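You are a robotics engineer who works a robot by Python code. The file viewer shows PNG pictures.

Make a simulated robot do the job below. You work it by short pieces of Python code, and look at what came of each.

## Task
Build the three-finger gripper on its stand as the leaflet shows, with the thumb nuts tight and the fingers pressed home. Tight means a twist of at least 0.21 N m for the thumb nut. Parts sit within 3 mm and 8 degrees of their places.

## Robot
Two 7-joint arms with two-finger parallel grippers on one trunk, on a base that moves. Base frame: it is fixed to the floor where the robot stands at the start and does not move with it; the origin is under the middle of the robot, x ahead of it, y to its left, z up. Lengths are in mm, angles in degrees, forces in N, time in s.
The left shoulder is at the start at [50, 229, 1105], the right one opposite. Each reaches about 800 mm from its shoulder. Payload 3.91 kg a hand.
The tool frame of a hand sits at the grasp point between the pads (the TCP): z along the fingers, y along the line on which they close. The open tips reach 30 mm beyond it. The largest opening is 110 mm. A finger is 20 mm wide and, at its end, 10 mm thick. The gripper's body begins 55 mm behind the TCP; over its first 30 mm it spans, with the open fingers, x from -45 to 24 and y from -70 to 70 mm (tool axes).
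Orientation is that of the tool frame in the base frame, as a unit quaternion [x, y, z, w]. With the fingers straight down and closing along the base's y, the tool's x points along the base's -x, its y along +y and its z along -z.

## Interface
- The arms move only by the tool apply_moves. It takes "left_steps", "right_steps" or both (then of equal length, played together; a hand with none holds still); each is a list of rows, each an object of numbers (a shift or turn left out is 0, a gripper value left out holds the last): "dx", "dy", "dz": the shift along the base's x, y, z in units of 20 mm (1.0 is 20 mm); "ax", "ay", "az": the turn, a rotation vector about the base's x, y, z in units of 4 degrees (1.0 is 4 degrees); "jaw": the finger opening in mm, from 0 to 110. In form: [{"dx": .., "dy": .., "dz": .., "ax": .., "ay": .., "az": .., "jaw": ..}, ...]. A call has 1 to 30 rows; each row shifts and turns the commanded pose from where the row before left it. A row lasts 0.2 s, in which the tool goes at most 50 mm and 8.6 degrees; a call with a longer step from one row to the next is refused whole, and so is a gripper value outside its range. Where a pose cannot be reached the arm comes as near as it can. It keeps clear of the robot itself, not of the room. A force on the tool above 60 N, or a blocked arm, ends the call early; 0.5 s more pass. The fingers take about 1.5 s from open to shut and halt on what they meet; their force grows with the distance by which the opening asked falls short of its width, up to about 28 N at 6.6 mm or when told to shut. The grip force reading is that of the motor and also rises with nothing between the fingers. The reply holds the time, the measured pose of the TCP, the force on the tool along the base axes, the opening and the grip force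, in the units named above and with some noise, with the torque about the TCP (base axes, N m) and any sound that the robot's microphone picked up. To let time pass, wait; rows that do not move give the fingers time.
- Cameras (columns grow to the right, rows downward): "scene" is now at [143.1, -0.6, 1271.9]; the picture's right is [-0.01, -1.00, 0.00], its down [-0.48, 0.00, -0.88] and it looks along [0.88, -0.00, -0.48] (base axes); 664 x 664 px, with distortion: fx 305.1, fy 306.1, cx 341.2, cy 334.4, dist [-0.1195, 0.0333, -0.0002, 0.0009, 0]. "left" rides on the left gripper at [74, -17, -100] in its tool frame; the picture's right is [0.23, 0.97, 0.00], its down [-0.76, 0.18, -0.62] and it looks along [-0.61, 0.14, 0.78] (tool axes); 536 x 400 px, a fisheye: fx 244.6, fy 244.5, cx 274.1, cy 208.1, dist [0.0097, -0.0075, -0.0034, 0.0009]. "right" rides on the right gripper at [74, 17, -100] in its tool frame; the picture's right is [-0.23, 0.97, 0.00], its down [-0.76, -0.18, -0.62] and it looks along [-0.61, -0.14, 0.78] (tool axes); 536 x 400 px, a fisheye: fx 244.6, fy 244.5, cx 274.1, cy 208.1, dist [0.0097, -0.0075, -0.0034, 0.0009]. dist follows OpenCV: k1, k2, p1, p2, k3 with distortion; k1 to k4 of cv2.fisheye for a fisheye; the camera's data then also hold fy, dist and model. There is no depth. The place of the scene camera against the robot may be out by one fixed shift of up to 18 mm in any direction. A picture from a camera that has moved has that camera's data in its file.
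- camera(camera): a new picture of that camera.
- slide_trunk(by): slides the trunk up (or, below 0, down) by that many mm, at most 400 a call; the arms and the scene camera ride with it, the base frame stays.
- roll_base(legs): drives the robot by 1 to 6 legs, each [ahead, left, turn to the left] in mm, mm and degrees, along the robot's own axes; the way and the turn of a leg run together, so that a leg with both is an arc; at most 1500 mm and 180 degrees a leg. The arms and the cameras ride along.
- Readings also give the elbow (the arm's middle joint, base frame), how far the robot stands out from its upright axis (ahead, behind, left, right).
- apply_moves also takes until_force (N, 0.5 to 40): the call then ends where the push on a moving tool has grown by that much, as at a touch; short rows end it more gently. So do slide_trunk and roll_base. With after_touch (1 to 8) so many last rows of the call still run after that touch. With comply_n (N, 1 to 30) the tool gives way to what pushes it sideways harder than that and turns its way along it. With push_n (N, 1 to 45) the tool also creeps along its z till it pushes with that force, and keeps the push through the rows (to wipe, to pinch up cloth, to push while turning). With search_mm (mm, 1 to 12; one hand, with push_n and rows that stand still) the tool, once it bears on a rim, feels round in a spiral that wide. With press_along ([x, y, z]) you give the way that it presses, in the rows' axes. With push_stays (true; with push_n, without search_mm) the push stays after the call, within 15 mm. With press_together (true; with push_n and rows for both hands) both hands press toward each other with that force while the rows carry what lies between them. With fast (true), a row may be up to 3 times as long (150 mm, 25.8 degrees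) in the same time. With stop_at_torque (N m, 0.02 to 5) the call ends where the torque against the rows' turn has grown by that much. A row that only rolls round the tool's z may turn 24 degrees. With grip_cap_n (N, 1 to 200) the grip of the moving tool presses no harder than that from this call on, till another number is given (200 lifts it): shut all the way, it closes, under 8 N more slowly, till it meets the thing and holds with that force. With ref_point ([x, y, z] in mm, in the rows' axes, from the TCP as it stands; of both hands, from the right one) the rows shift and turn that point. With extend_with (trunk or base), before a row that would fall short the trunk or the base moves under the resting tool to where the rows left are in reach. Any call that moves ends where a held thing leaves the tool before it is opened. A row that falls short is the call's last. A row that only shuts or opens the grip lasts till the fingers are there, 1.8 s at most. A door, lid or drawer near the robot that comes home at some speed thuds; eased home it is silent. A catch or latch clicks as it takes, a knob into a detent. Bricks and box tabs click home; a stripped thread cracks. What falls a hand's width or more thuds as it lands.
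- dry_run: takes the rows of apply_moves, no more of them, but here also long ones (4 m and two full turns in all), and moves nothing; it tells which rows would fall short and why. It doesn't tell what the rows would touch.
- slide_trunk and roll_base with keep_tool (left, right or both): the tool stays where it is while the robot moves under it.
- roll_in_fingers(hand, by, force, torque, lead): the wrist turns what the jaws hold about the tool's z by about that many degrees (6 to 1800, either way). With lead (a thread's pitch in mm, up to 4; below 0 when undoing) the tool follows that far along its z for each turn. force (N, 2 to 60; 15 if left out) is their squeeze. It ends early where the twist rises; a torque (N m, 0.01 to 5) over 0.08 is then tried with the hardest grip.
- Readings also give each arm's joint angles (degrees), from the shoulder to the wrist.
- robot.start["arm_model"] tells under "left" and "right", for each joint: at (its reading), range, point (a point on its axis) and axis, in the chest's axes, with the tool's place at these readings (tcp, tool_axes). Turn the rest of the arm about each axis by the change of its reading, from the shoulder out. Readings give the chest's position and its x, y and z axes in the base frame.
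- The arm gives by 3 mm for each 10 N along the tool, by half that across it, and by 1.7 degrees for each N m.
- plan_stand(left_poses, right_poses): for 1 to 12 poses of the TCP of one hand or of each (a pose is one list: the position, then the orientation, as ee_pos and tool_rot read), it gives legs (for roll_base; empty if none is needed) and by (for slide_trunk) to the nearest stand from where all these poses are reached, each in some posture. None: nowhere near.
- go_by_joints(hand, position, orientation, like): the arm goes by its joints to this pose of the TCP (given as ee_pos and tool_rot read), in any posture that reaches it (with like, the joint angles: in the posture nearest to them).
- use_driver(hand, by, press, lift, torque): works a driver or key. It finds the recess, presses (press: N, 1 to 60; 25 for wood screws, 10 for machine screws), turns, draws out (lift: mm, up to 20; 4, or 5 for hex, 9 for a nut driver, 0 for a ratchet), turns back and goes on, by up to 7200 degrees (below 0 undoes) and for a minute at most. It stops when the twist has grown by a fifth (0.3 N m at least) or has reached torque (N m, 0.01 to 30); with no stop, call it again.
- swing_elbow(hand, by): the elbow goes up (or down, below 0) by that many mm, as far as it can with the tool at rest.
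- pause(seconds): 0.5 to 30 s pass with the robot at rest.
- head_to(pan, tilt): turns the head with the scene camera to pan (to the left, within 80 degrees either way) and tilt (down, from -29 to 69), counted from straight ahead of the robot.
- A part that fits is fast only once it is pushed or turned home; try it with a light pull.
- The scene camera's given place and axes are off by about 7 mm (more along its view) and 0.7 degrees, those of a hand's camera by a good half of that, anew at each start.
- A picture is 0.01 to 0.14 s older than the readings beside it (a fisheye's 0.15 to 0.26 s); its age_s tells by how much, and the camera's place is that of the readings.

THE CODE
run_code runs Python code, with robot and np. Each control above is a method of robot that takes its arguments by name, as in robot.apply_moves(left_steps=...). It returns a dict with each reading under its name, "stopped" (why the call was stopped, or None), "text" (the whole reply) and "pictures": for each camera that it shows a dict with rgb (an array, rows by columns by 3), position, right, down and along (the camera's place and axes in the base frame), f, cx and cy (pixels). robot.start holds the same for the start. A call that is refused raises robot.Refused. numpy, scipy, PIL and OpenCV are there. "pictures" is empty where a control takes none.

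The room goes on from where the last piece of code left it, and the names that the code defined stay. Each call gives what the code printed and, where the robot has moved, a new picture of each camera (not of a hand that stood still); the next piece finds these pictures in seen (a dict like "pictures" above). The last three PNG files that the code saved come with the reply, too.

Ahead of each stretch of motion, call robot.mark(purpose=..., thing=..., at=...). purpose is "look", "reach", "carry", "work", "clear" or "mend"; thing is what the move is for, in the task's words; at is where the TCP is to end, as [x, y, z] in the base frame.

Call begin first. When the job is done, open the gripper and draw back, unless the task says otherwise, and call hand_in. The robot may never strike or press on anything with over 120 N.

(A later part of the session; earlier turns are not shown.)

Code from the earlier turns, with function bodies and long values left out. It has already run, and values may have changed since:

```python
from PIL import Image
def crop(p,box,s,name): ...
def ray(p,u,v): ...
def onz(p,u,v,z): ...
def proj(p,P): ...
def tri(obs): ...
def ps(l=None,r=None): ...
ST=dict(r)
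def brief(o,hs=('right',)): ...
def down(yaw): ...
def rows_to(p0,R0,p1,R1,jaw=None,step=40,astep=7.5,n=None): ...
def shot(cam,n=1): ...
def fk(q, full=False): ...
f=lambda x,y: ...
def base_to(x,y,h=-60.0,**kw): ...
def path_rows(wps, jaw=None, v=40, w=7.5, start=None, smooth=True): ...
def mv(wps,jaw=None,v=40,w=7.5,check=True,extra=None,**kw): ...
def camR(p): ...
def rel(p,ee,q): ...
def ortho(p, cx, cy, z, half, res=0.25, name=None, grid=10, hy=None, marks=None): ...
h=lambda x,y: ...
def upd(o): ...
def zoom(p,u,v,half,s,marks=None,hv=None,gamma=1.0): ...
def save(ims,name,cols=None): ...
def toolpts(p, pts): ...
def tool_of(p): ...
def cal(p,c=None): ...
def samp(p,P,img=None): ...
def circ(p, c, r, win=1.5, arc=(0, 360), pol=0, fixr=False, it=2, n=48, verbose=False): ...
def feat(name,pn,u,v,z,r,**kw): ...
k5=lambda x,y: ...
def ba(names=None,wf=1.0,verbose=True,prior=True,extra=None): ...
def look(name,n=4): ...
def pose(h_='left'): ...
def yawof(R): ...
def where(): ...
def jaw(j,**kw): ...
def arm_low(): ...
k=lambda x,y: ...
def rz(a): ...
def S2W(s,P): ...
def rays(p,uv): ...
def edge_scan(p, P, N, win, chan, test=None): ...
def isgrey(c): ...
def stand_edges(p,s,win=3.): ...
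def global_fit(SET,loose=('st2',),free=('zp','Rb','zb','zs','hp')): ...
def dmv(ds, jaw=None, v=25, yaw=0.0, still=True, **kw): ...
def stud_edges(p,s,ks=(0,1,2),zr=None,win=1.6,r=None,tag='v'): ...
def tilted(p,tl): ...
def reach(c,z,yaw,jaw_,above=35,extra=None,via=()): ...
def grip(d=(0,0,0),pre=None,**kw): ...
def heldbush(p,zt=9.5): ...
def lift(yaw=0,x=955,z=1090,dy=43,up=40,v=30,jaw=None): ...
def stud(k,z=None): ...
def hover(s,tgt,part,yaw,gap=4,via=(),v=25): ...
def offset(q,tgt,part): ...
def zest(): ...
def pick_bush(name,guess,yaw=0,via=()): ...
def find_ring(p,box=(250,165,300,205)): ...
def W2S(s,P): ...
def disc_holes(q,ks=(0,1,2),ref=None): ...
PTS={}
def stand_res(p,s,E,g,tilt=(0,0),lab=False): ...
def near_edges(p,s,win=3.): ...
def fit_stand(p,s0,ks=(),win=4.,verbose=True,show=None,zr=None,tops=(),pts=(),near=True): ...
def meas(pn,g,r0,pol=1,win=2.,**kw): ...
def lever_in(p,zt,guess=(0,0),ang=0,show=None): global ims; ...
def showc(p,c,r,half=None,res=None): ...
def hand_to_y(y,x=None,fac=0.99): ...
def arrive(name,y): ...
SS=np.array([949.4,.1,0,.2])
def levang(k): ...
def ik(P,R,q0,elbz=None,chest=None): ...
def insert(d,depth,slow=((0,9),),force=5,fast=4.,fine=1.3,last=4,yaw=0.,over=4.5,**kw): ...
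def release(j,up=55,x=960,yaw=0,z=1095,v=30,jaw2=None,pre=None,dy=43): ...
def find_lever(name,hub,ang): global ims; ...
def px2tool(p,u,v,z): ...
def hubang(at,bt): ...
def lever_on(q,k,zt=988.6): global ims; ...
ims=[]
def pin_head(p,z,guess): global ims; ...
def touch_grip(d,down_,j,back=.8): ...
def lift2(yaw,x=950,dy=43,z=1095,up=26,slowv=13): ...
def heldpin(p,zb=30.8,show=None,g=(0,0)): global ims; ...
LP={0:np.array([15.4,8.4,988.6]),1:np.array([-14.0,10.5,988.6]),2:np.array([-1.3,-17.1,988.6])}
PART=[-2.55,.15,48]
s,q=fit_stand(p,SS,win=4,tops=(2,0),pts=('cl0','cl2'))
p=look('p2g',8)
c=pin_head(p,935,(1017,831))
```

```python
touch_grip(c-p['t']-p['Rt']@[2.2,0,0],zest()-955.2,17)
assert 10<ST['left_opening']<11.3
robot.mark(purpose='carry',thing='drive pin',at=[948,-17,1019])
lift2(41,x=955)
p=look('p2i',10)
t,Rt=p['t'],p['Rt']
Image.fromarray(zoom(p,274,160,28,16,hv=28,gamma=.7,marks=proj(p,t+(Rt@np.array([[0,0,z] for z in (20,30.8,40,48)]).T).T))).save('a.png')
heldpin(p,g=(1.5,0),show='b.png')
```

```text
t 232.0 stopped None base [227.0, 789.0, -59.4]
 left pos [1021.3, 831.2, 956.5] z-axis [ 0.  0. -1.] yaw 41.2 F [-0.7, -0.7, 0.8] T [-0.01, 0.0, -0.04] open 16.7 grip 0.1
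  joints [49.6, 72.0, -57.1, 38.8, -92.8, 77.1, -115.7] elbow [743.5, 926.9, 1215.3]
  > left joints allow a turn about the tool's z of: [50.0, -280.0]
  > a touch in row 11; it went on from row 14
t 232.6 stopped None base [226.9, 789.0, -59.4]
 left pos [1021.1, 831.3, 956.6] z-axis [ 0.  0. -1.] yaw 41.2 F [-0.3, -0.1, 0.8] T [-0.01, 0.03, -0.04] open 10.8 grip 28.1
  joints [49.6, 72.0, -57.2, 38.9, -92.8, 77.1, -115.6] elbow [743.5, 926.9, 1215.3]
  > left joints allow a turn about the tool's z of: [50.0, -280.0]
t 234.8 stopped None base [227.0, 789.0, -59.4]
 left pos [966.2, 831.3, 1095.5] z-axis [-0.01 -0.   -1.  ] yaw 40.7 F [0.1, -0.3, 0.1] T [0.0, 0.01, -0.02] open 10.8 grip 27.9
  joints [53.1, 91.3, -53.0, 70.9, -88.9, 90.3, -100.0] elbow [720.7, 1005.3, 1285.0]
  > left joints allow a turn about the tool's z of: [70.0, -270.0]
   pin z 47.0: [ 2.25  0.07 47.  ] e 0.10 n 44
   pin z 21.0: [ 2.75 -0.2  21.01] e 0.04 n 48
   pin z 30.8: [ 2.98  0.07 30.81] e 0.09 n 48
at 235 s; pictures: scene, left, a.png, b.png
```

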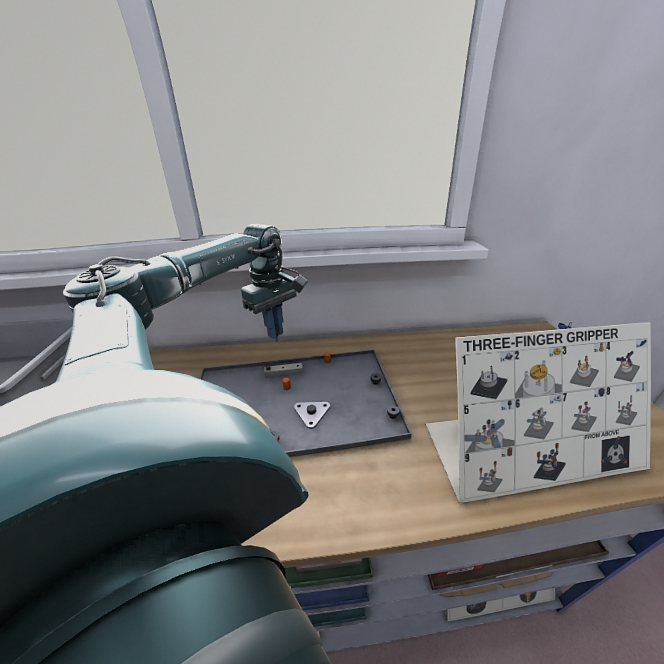

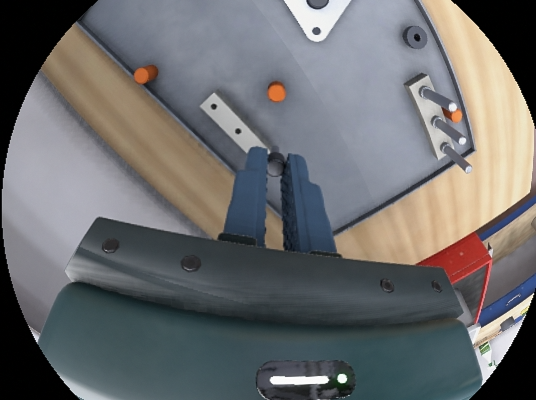

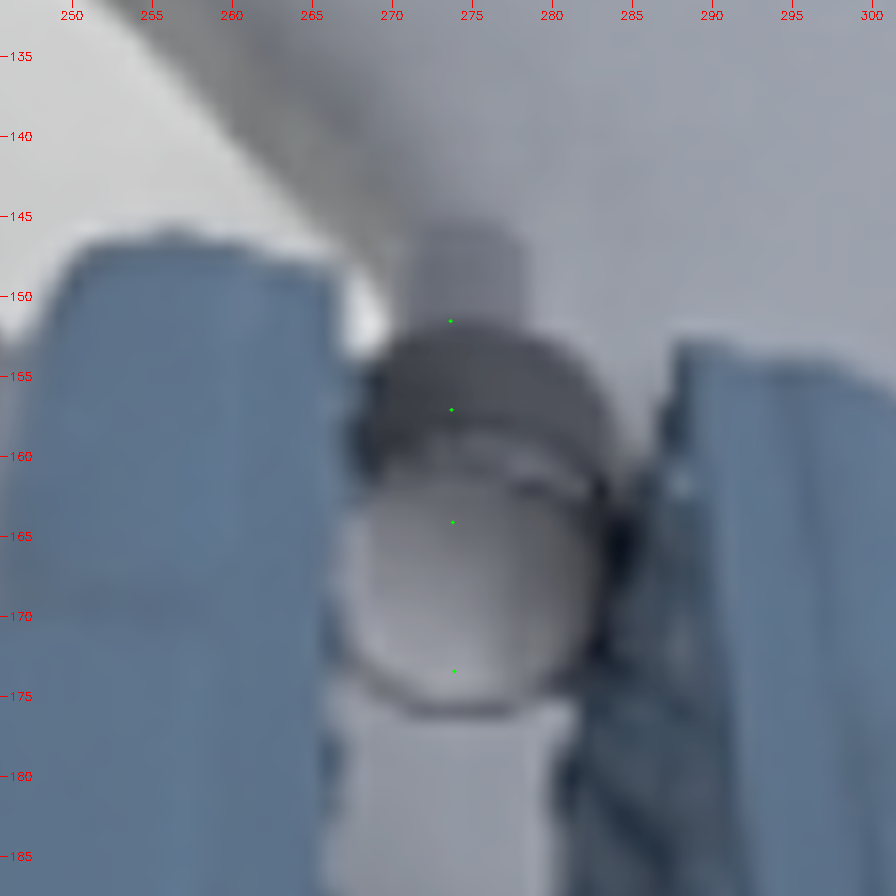

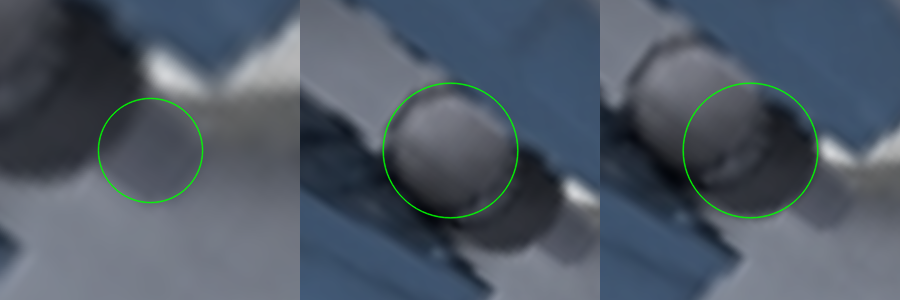

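```python
PART=[2.4,.05,48]
p=arrive('s_p2',-8)
hover(SS,LP[2],PART,41.3,gap=9,v=22)
p=look('s_p2h',10);s,q=fit_stand(p,SS,win=6,tops=(0,1,2),pts=('cl0',),show='a.png');d=offset(q,LP[2],PART)
heldpin(p,g=(2.5,0))
def ring(q,P,r): return proj(q,S2W(q['s'],[P+r*np.array([np.cos(a),np.sin(a),0]) for a in np.arange(0,6.28,.3)]))
Image.fromarray(zoom(p,274,150,28,16,hv=28,gamma=.7,marks=ring(q,LP[2],3.8))).save('c.png')
```

```text
arm centre line to leaflet top edge 122 shoulder [ 446.93  859.86 1279.6 ] elbow [ 721.47 1005.29 1283.82] wrist [ 966.31  830.71 1285.96]
t 239.3 stopped None base [213.1, -45.1, -60.0]
 left pos [953.4, -3.1, 1093.9] z-axis [-0.   -0.01 -1.  ] yaw 40.6 F [-0.6, -0.3, 0.7] T [-0.01, -0.01, -0.03] open 10.8 grip 28.1
  joints [53.0, 91.3, -53.1, 70.8, -88.9, 90.2, -100.2] elbow [711.5, 172.1, 1281.1]
t 240.6 stopped None base [213.1, -45.5, -60.0]
 left pos [950.3, -18.1, 1048.9] z-axis [-0.   -0.01 -1.  ] yaw 41.0 F [-0.3, 0.2, -0.7] T [-0.01, 0.03, 0.0] open 10.8 grip 27.9
  joints [49.0, 89.2, -56.2, 70.8, -87.8, 83.0, -98.1] elbow [712.4, 165.5, 1273.8]
  > left joints allow a turn about the tool's z of: [70.0, -270.0]
  stand [951.07   0.62   1.35   0.27] sd [0.35 0.38 0.22 0.12] tilt [ 0.08 -0.26] {'p0': (28, 0.3), 'p1': (20, 0.6), 'p2': (50, 0.2), 'p3': (25, 0.4), 'rim': (44, 0.5), 'cl0': (2, 0.5)}
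  offset to target [ 0.68  2.36 -9.95] tool yaw rel 40.76 lean [ 0.06 -0.12]
   pin z 47.0: [ 4.08 -0.75 47.01] e 0.13 n 32
   pin z 21.0: [ 2.91 -0.27 21.  ] e 0.04 n 48
   pin z 30.8: [ 2.86 -0.13 30.8 ] e 0.08 n 48
at 241 s; pictures: scene, right, left, a.png, c.png
```

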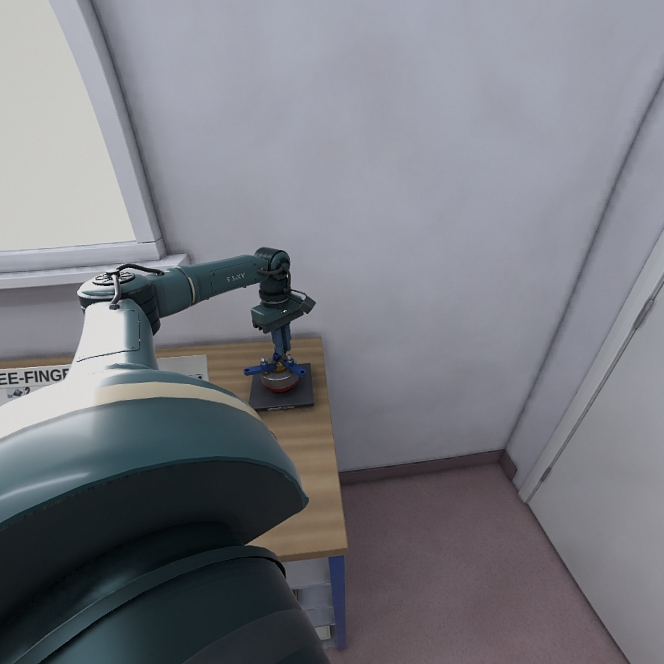

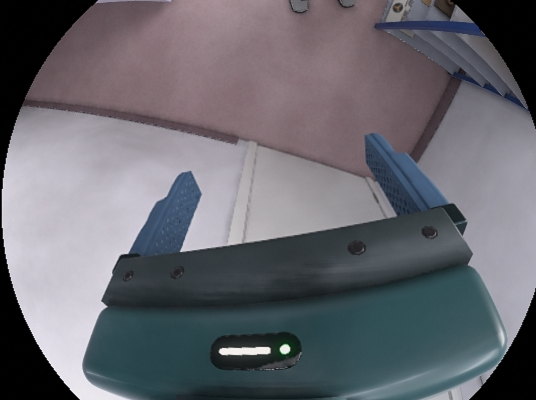

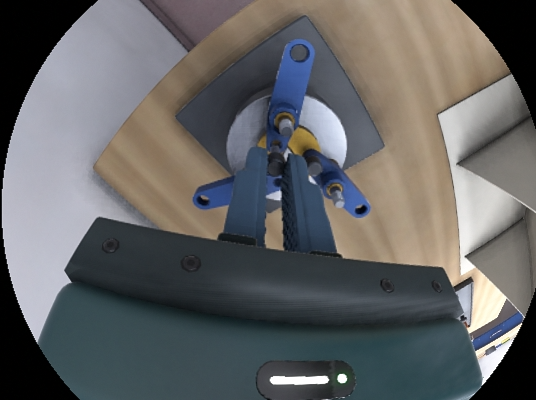

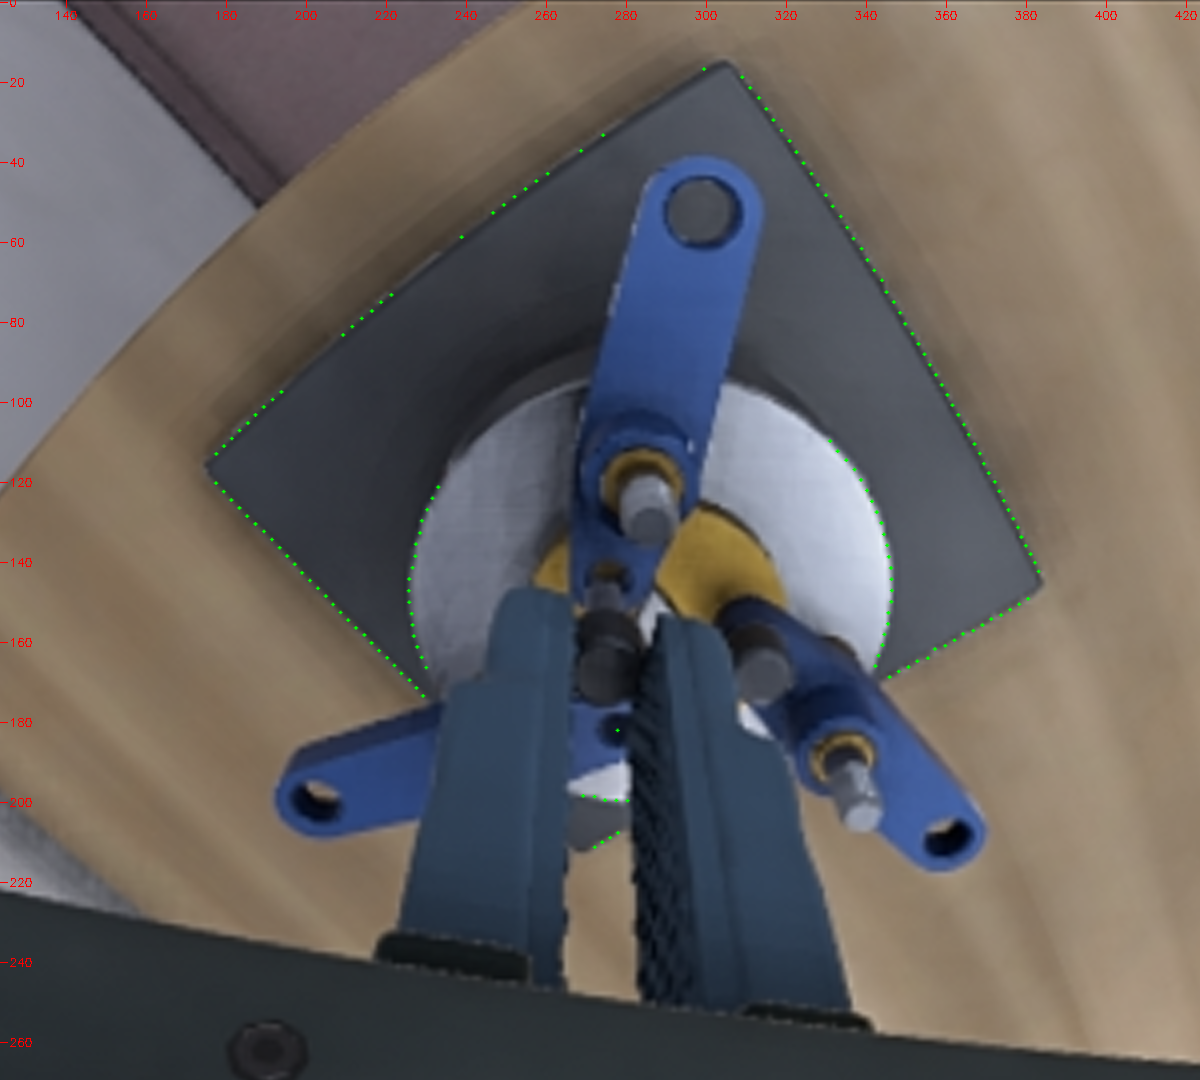

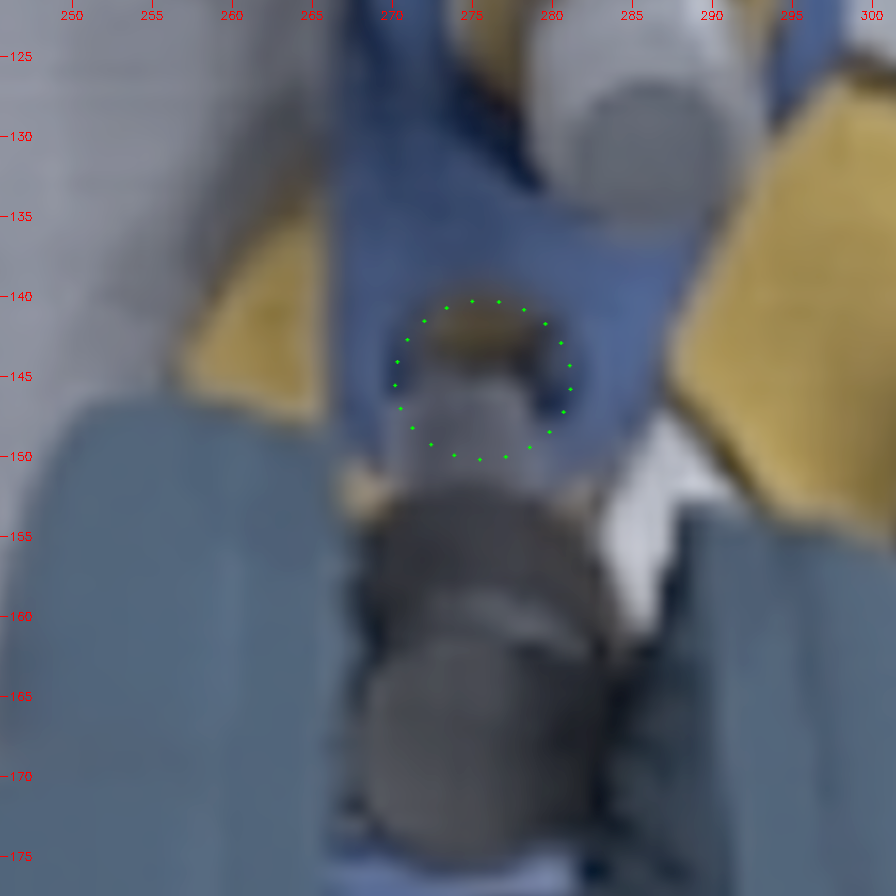

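```python
o=insert(d,-d[2]+17.2,slow=((6,23),),force=3.5,fine=1.1)
p=look('s_p2s',8);s,q=fit_stand(p,SS,win=4,tops=(2,0,1));d=offset(q,LP[2],[2.4,.05,30.8])
Image.fromarray(zoom(p,274,160,35,12,hv=35,gamma=.7)).save('c.png')
```

```text
t 245.3 stopped stopped in row 21 (left hand): the force on the tool changed by as much as was asked; the commanded pose now lies on the row's line, as far along as the tool got base [213.0, -45.5, -60.0]
 left pos [950.3, -13.9, 1021.3] z-axis [-0.   -0.01 -1.  ] yaw 41.0 F [-0.1, 0.0, 0.8] T [0.0, 0.01, -0.03] open 10.8 grip 28.2
  joints [46.4, 88.6, -58.1, 69.9, -86.6, 78.7, -98.7] elbow [716.5, 162.0, 1267.4]
  > left joints allow a turn about the tool's z of: [70.0, -270.0]
  > stopped in row 21 (left hand): the force on the tool changed by as much as was asked; the commanded pose now lies on the row's line, as far along as the tool got
  went down 27.1 of 27.2 expected
  stand [949.14  -0.24   0.02   0.14] sd [0.16 0.16 0.17 0.09] tilt [-0.04  0.04] {'p0': (29, 0.2), 'p1': (21, 0.6), 'p2': (50, 0.3), 'p3': (35, 0.2), 'rim': (44, 0.8), 's2': (2, 0.4)}
  offset to target [ 0.38 -0.66 -1.56] tool yaw rel 40.88 lean [-0.23 -0.24]
at 245 s; pictures: scene, left, c.png
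```

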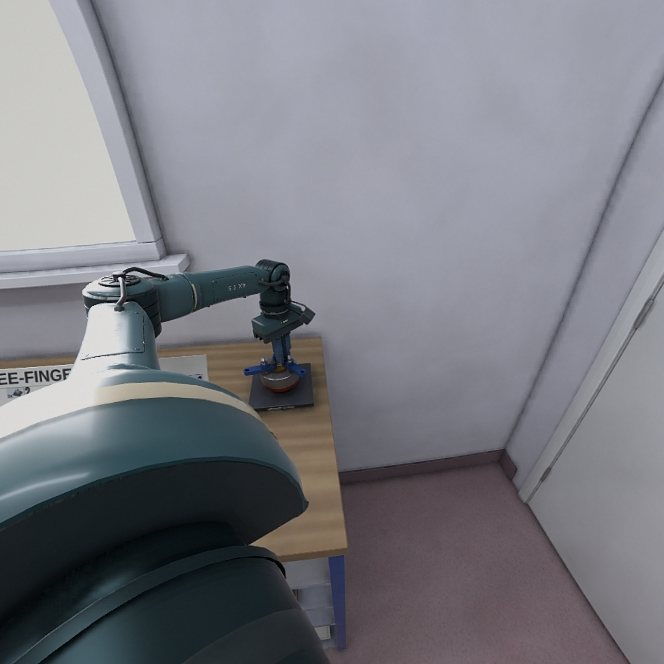

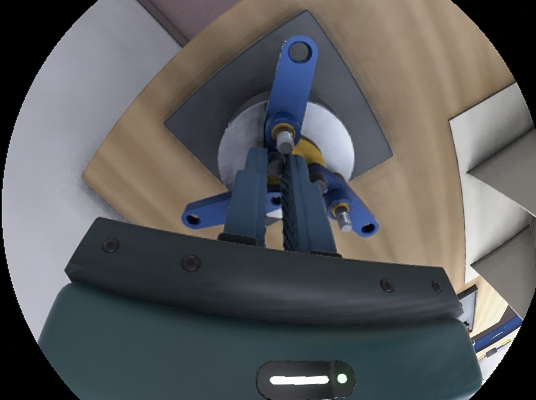

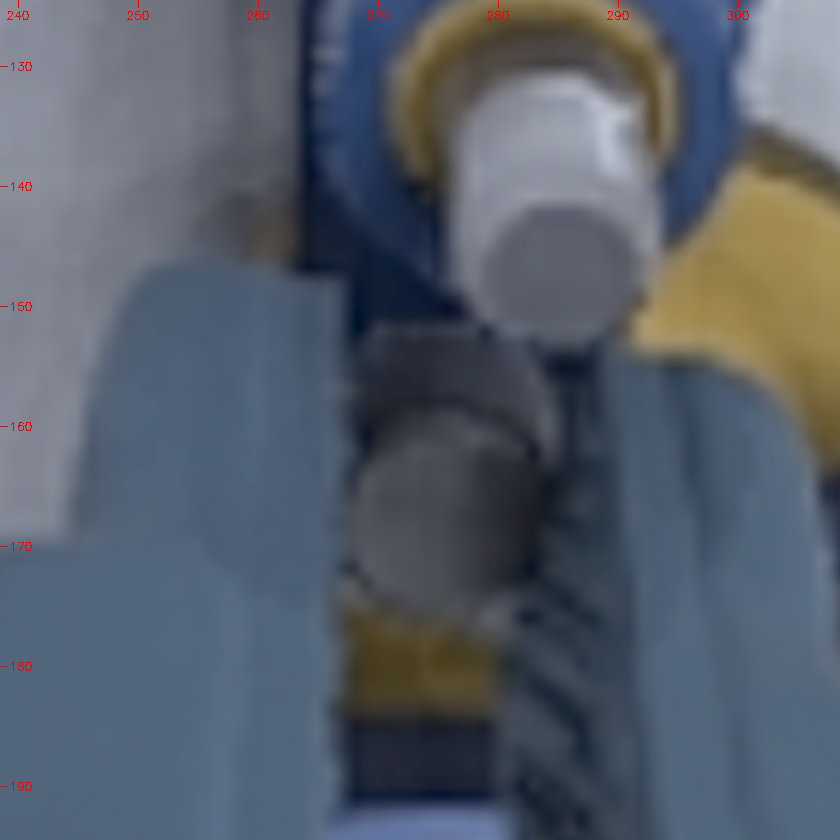

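```python
robot.mark(purpose='clear',thing='drive pin',at=[965,10,1095])
release(17,up=36,x=972,yaw=0,dy=50,jaw2=22)
p=look('s_p2r',4);Image.fromarray(zoom(p,274,110,100,4.5)).save('b.png')
robot.mark(purpose='reach',thing='drive pin',at=[1015,871,956])
hand_to_y(875,x=226)
reach([1015,871],972,0,22,above=30)
p=look('p3g',8)
Image.fromarray(zoom(p,274,150,60,7,hv=70)).save('a.png')
c=pin_head(p,935,(1015,871));print(p['Rt'].T@(c-p['t']));save(ims,'c.png')
```

```text
t 247.9 stopped None base [213.0, -45.5, -60.0]
 left pos [971.0, 2.2, 1096.0] z-axis [-0. -0. -1.] yaw 0.3 F [-1.0, -0.8, -0.3] T [-0.03, 0.0, 0.0] open 21.7 grip 0.0
  joints [53.0, 88.2, -49.6, 64.1, -92.4, 92.6, -144.5] elbow [715.6, 161.4, 1272.6]
  > left joints allow a turn about the tool's z of: [20.0, -310.0]
  arm centre line to leaflet top edge 113 shoulder [ 434.39   26.64 1279.1 ] elbow [ 715.4   159.05 1274.39] wrist [ 972.14    3.04 1287.14]
t 252.7 stopped None base [213.9, 818.6, -59.3]
 left pos [975.1, 865.1, 1096.7] z-axis [ 0. -0. -1.] yaw 0.5 F [0.2, 0.0, -0.9] T [0.0, -0.01, 0.0] open 21.7 grip 0.1
  joints [52.9, 88.3, -49.7, 64.3, -92.3, 92.5, -144.3] elbow [716.7, 1022.7, 1272.9]
t 254.4 stopped None base [213.9, 818.8, -59.3]
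 left pos [1016.0, 872.5, 972.3] z-axis [-0. -0. -1.] yaw 0.1 F [-0.3, 0.3, 0.0] T [0.02, 0.02, -0.02] open 21.7 grip 0.2
  joints [49.0, 72.4, -52.2, 37.1, -95.3, 79.9, -159.2] elbow [732.5, 959.0, 1216.3]
  > left joints allow a turn about the tool's z of: [10.0, -330.0]
   [1016.22  870.25  935.  ] r 5.90 e 0.08 n 48
[ 0.25 -0.64 36.08]
at 254 s; pictures: scene, right, left, b.png, a.png, c.png
```

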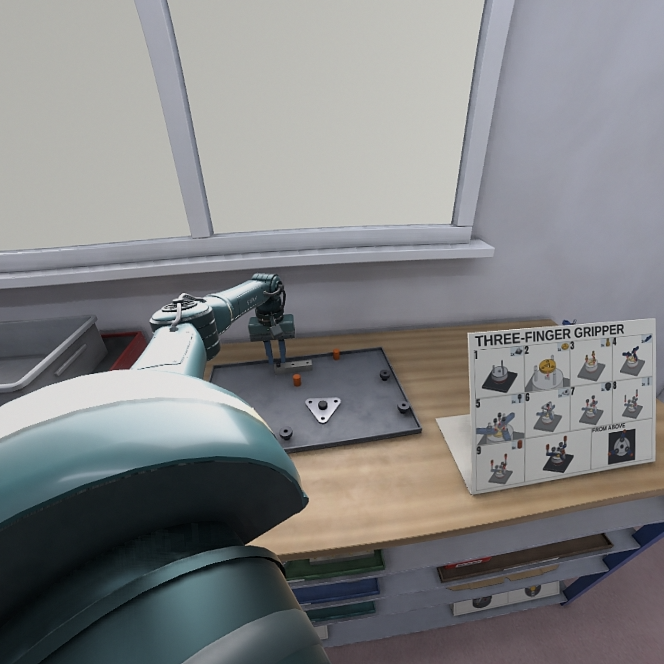

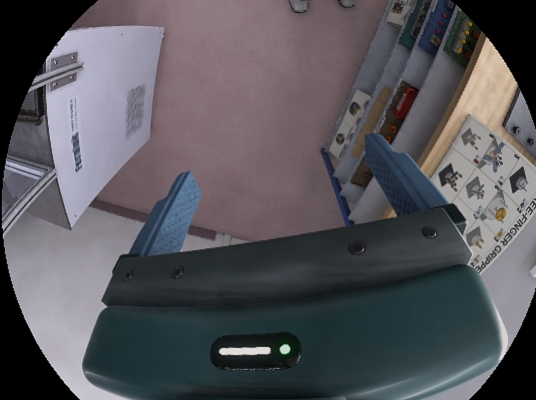

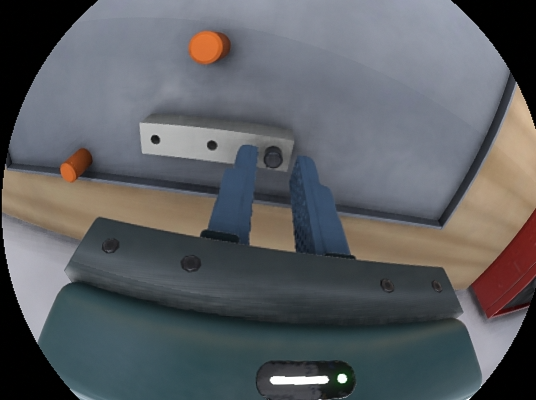

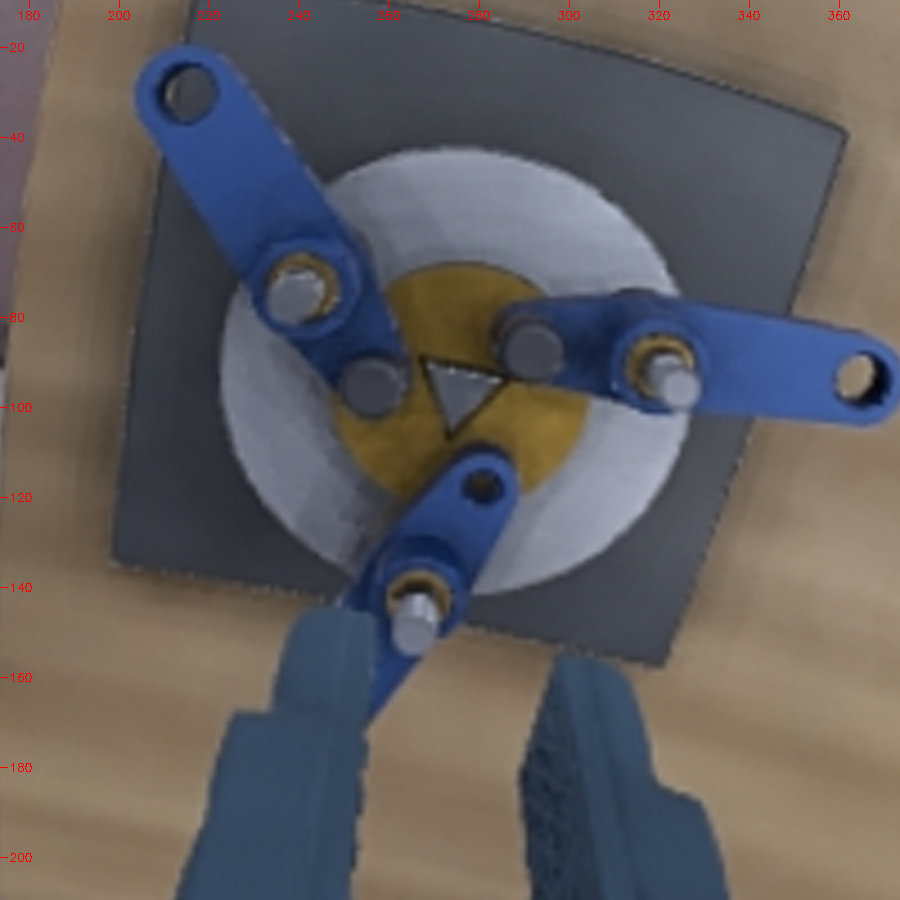

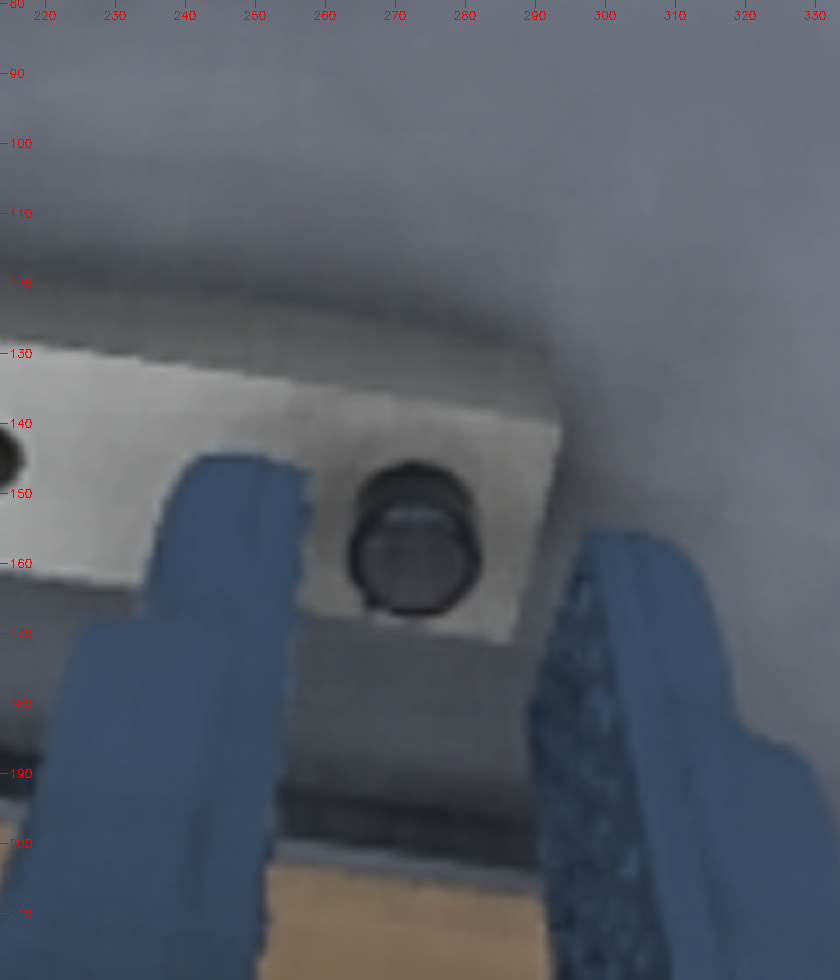

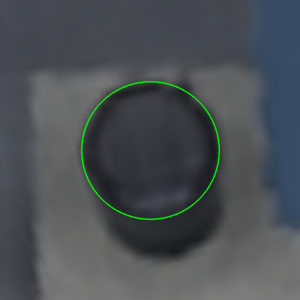

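```python
touch_grip(c-p['t']-p['Rt']@[-1.5,0,0],zest()-955.4,17)
assert 10<ST['left_opening']<11.3
robot.mark(purpose='carry',thing='drive pin',at=[964,8,1019])
lift2(-16,x=955,dy=30)
p=look('p3i',10)
t,Rt=p['t'],p['Rt']
Image.fromarray(zoom(p,274,160,28,16,hv=28,gamma=.7,marks=proj(p,t+(Rt@np.array([[0,0,z] for z in (20,30.8,40,48)]).T).T))).save('a.png')
heldpin(p,g=(-1.5,0),show='b.png');arm_low()
```

```text
t 257.2 stopped None base [213.9, 818.8, -59.3]
 left pos [1014.8, 869.4, 956.2] z-axis [-0. -0. -1.] yaw 0.1 F [0.3, 0.7, 0.2] T [0.02, 0.0, 0.01] open 16.5 grip 0.1
  joints [47.4, 71.3, -52.3, 36.1, -94.6, 78.1, -159.4] elbow [733.6, 954.3, 1209.4]
  > left joints allow a turn about the tool's z of: [10.0, -330.0]
  > a touch in row 10; it went on from row 14
t 257.8 stopped None base [213.9, 818.8, -59.3]
 left pos [1014.8, 869.5, 956.1] z-axis [-0. -0. -1.] yaw 0.1 F [0.0, -0.2, 0.9] T [0.03, -0.01, -0.01] open 10.7 grip 27.9
  joints [47.4, 71.3, -52.3, 36.1, -94.6, 78.1, -159.4] elbow [733.6, 954.3, 1209.4]
  > left joints allow a turn about the tool's z of: [10.0, -330.0]
t 260.1 stopped None base [213.9, 818.8, -59.3]
 left pos [954.6, 849.0, 1097.2] z-axis [ 0. -0. -1.] yaw -16.1 F [0.6, -0.2, 0.0] T [0.01, 0.01, 0.03] open 10.7 grip 28.2
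  joints [49.7, 90.7, -48.6, 71.9, -90.0, 91.0, -154.9] elbow [712.7, 1030.1, 1282.5]
  > left joints allow a turn about the tool's z of: [10.0, -320.0]
   pin z 47.0: [-3.    0.22 47.01] e 0.05 n 48
   pin z 21.0: [-3.18  0.19 21.01] e 0.09 n 48
   pin z 30.8: [-2.75  0.18 30.8 ] e 0.04 n 44
  arm centre line to leaflet top edge 120 shoulder [ 438.29  888.64 1278.47] elbow [ 714.61 1030.63 1281.24] wrist [ 954.05  848.84 1287.47]
at 260 s; pictures: scene, left, a.png, b.png
```

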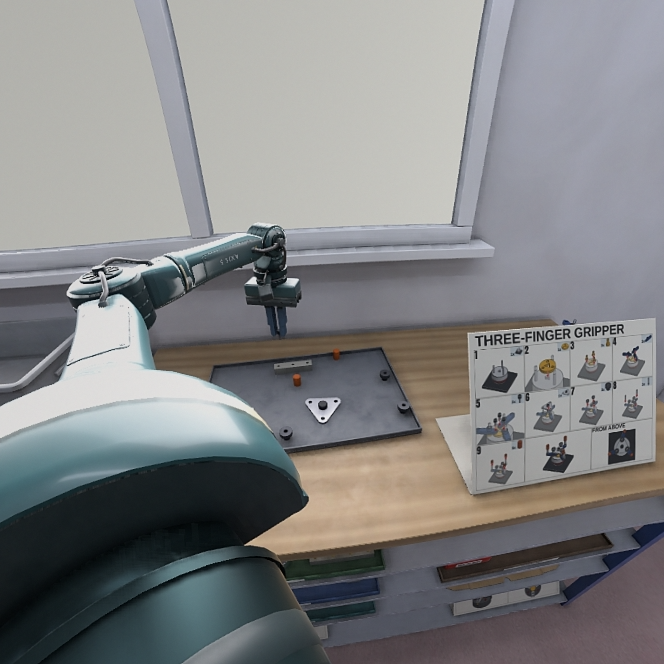

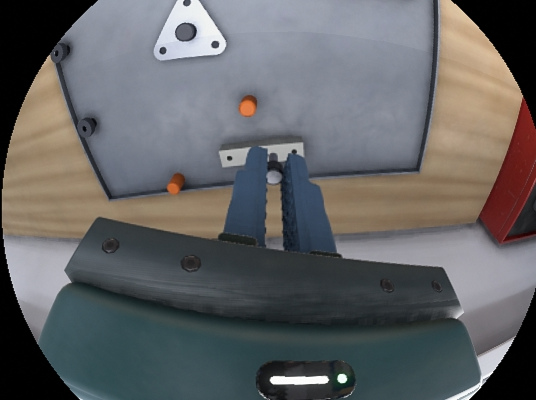

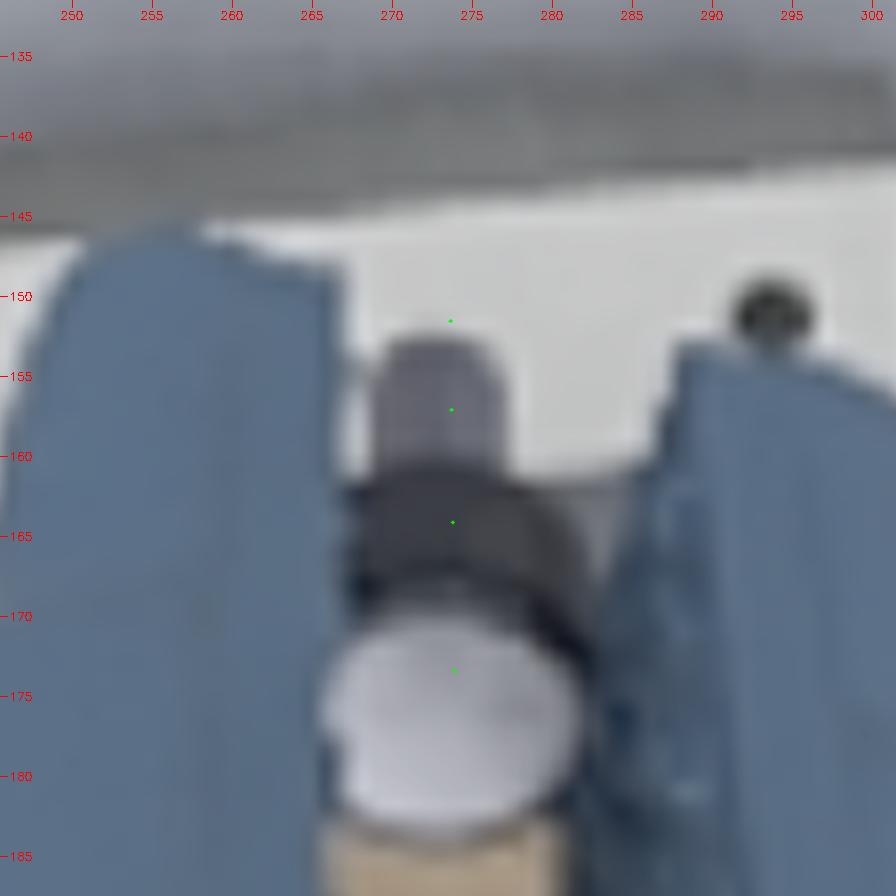

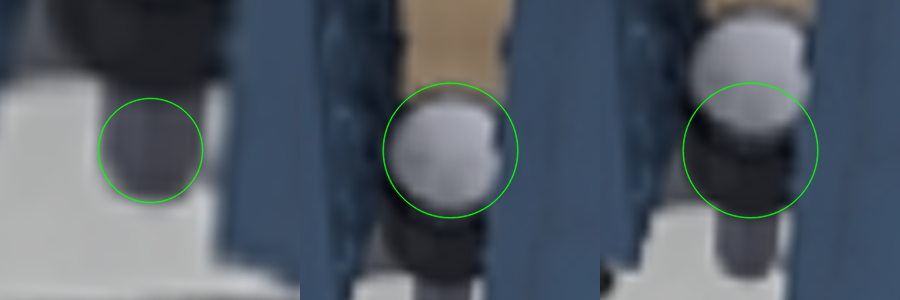

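```python
PART=[-2.95,.2,48]
p=arrive('s_p3',8)
hover(SS,LP[0],PART,-16,gap=9,v=22)
p=look('s_p3h',10);s,q=fit_stand(p,SS,win=6,tops=(1,2),show='a.png');d=offset(q,LP[0],PART)
heldpin(p,g=(-3,0))
Image.fromarray(zoom(p,274,155,28,16,hv=28,gamma=.7,marks=ring(q,LP[0],3.8))).save('c.png')
```

```text
arm centre line to leaflet top edge 120 shoulder [ 438.29  888.64 1278.47] elbow [ 714.61 1030.63 1281.24] wrist [ 954.05  848.84 1287.47]
t 264.9 stopped None base [216.9, -30.0, -59.2]
 left pos [958.9, 9.0, 1097.8] z-axis [ 0. -0. -1.] yaw -15.7 F [-0.3, 0.3, 0.0] T [0.02, 0.01, 0.01] open 10.7 grip 28.1
  joints [49.7, 90.7, -48.7, 71.9, -90.0, 90.9, -154.9] elbow [718.5, 190.2, 1281.0]
t 266.1 stopped None base [216.9, -30.2, -59.2]
 left pos [962.3, 7.3, 1047.3] z-axis [ 0. -0. -1.] yaw -16.1 F [-0.8, 0.1, -0.5] T [0.01, 0.0, -0.02] open 10.7 grip 27.8
  joints [45.3, 88.9, -52.2, 69.9, -88.4, 83.1, -156.1] elbow [719.5, 184.2, 1272.2]
  > left joints allow a turn about the tool's z of: [10.0, -320.0]
  stand [948.5    0.48   0.58   0.12] sd [0.4  0.46 0.25 0.09] tilt [-0.07  0.  ] {'p0': (22, 0.5), 'p1': (38, 0.5), 'p2': (50, 0.4), 'p3': (31, 0.4), 'rim': (56, 0.5)}
  offset to target [ -0.32   0.85 -10.69] tool yaw rel -16.28 lean [ 0.19 -0.09]
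   pin z 47.0: [-4.2 -0.6 47. ] e 0.08 n 41
   pin z 21.0: [-2.4   0.37 21.  ] e 0.08 n 45
   pin z 30.8: [-2.88 -0.14 30.8 ] e 0.09 n 44
at 266 s; pictures: scene, right, left, a.png, c.png
```

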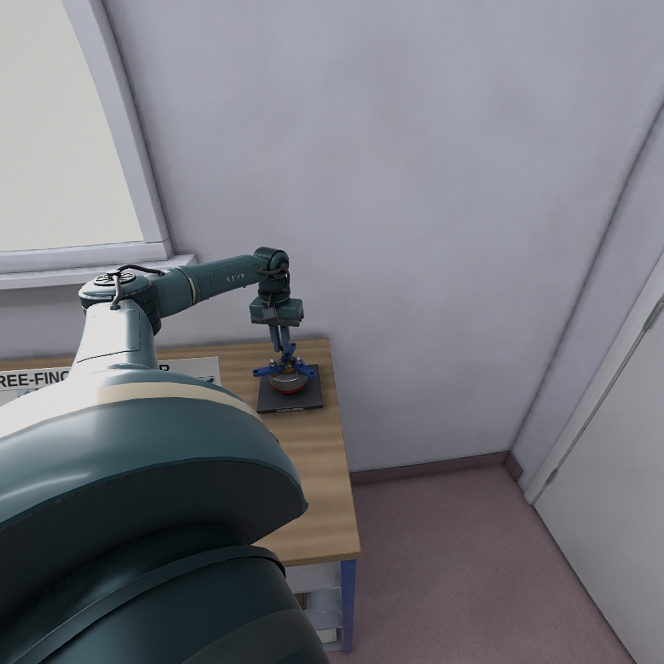

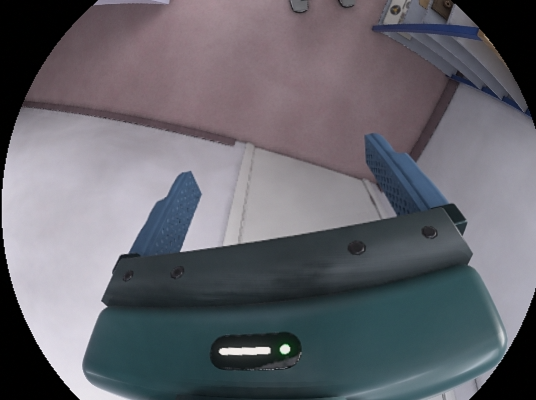

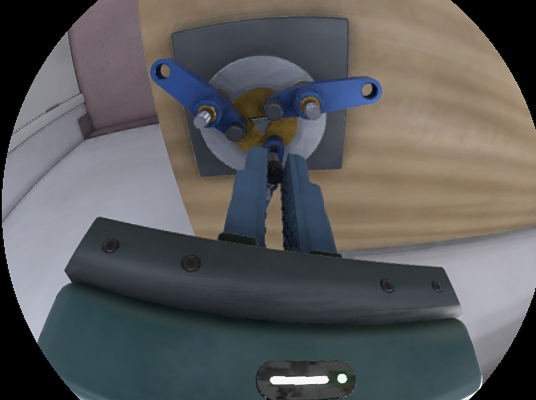

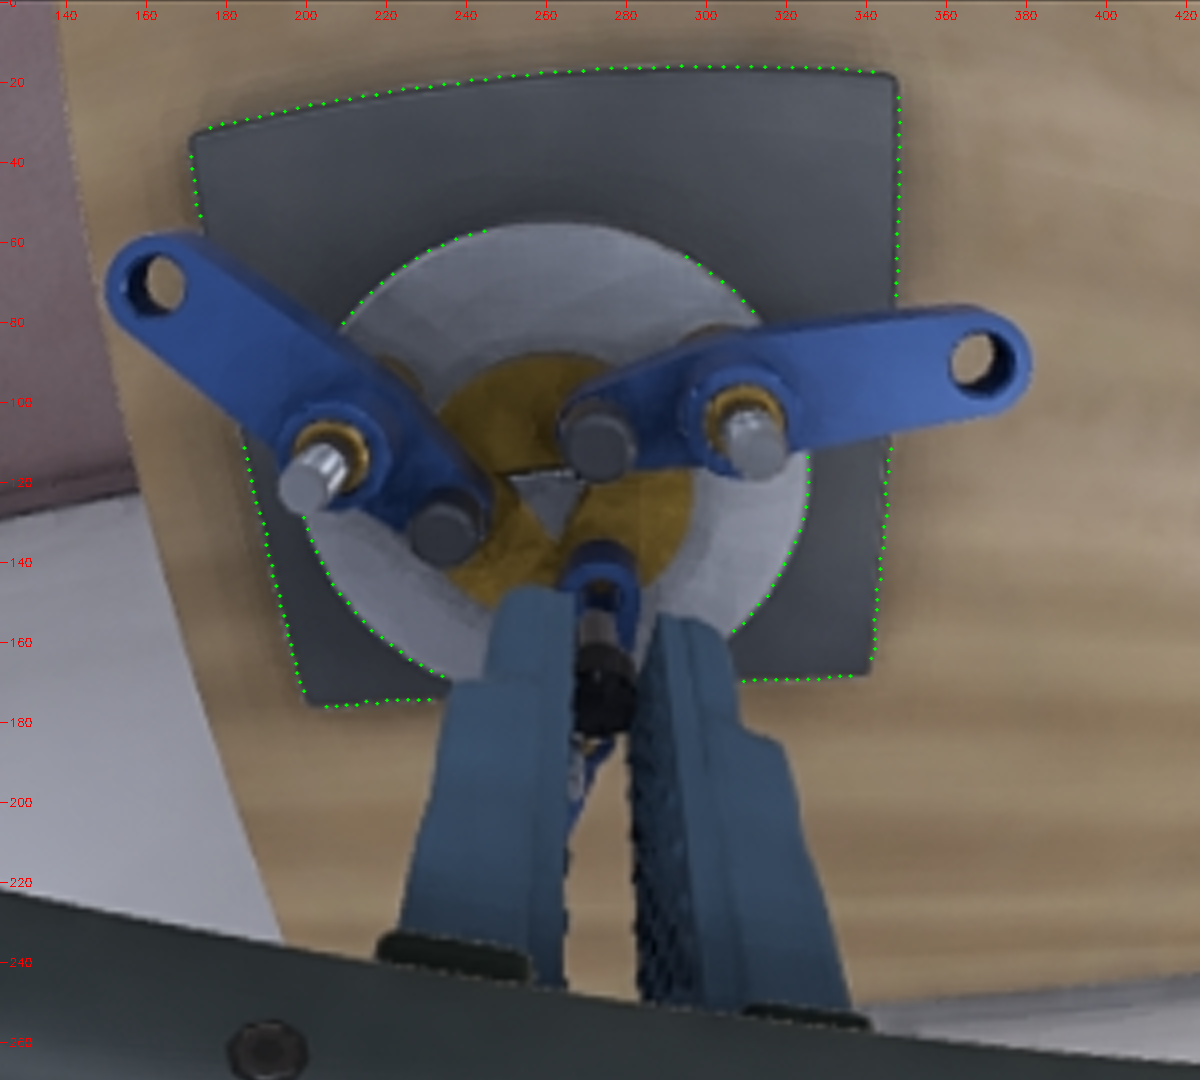

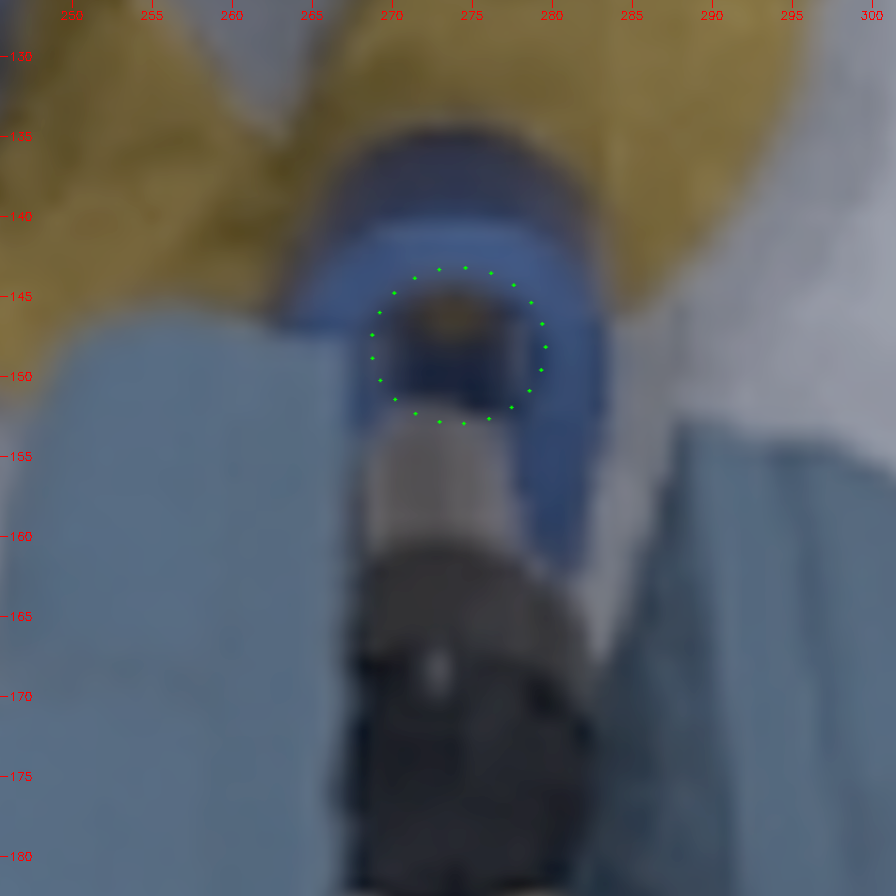

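```python
o=insert([.15,.45],-d[2]+17.2,slow=((7,24),),force=3.5,fine=1.1)
p=look('s_p3s',8);s,q=fit_stand(p,SS,win=4,tops=(2,1));d=offset(q,LP[0],[-2.95,.2,30.8])
Image.fromarray(zoom(p,274,160,35,12,hv=35,gamma=.7)).save('c.png')
```

```text
t 271.0 stopped stopped in row 22 (left hand): the force on the tool changed by as much as was asked; the commanded pose now lies on the row's line, as far along as the tool got base [216.9, -30.3, -59.2]
 left pos [961.9, 9.8, 1021.3] z-axis [ 0. -0. -1.] yaw -16.1 F [0.2, -0.1, 0.6] T [-0.02, 0.0, 0.01] open 10.7 grip 28.2
  joints [42.8, 87.9, -54.0, 68.9, -87.5, 78.9, -156.6] elbow [723.1, 178.3, 1265.4]
  > left joints allow a turn about the tool's z of: [10.0, -320.0]
  > stopped in row 22 (left hand): the force on the tool changed by as much as was asked; the commanded pose now lies on the row's line, as far along as the tool got
  went down 27.3 of 27.9 expected
  stand [949.45   0.3   -0.29   0.21] sd [0.34 0.38 0.22 0.09] tilt [-0.06  0.  ] {'p0': (18, 0.8), 'p1': (37, 0.5), 'p2': (50, 0.4), 'p3': (22, 0.5), 'rim': (52, 0.8)}
  offset to target [-0.08  0.06 -0.1 ] tool yaw rel -16.36 lean [ 0.22 -0.06]
at 271 s; pictures: scene, left, c.png
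```

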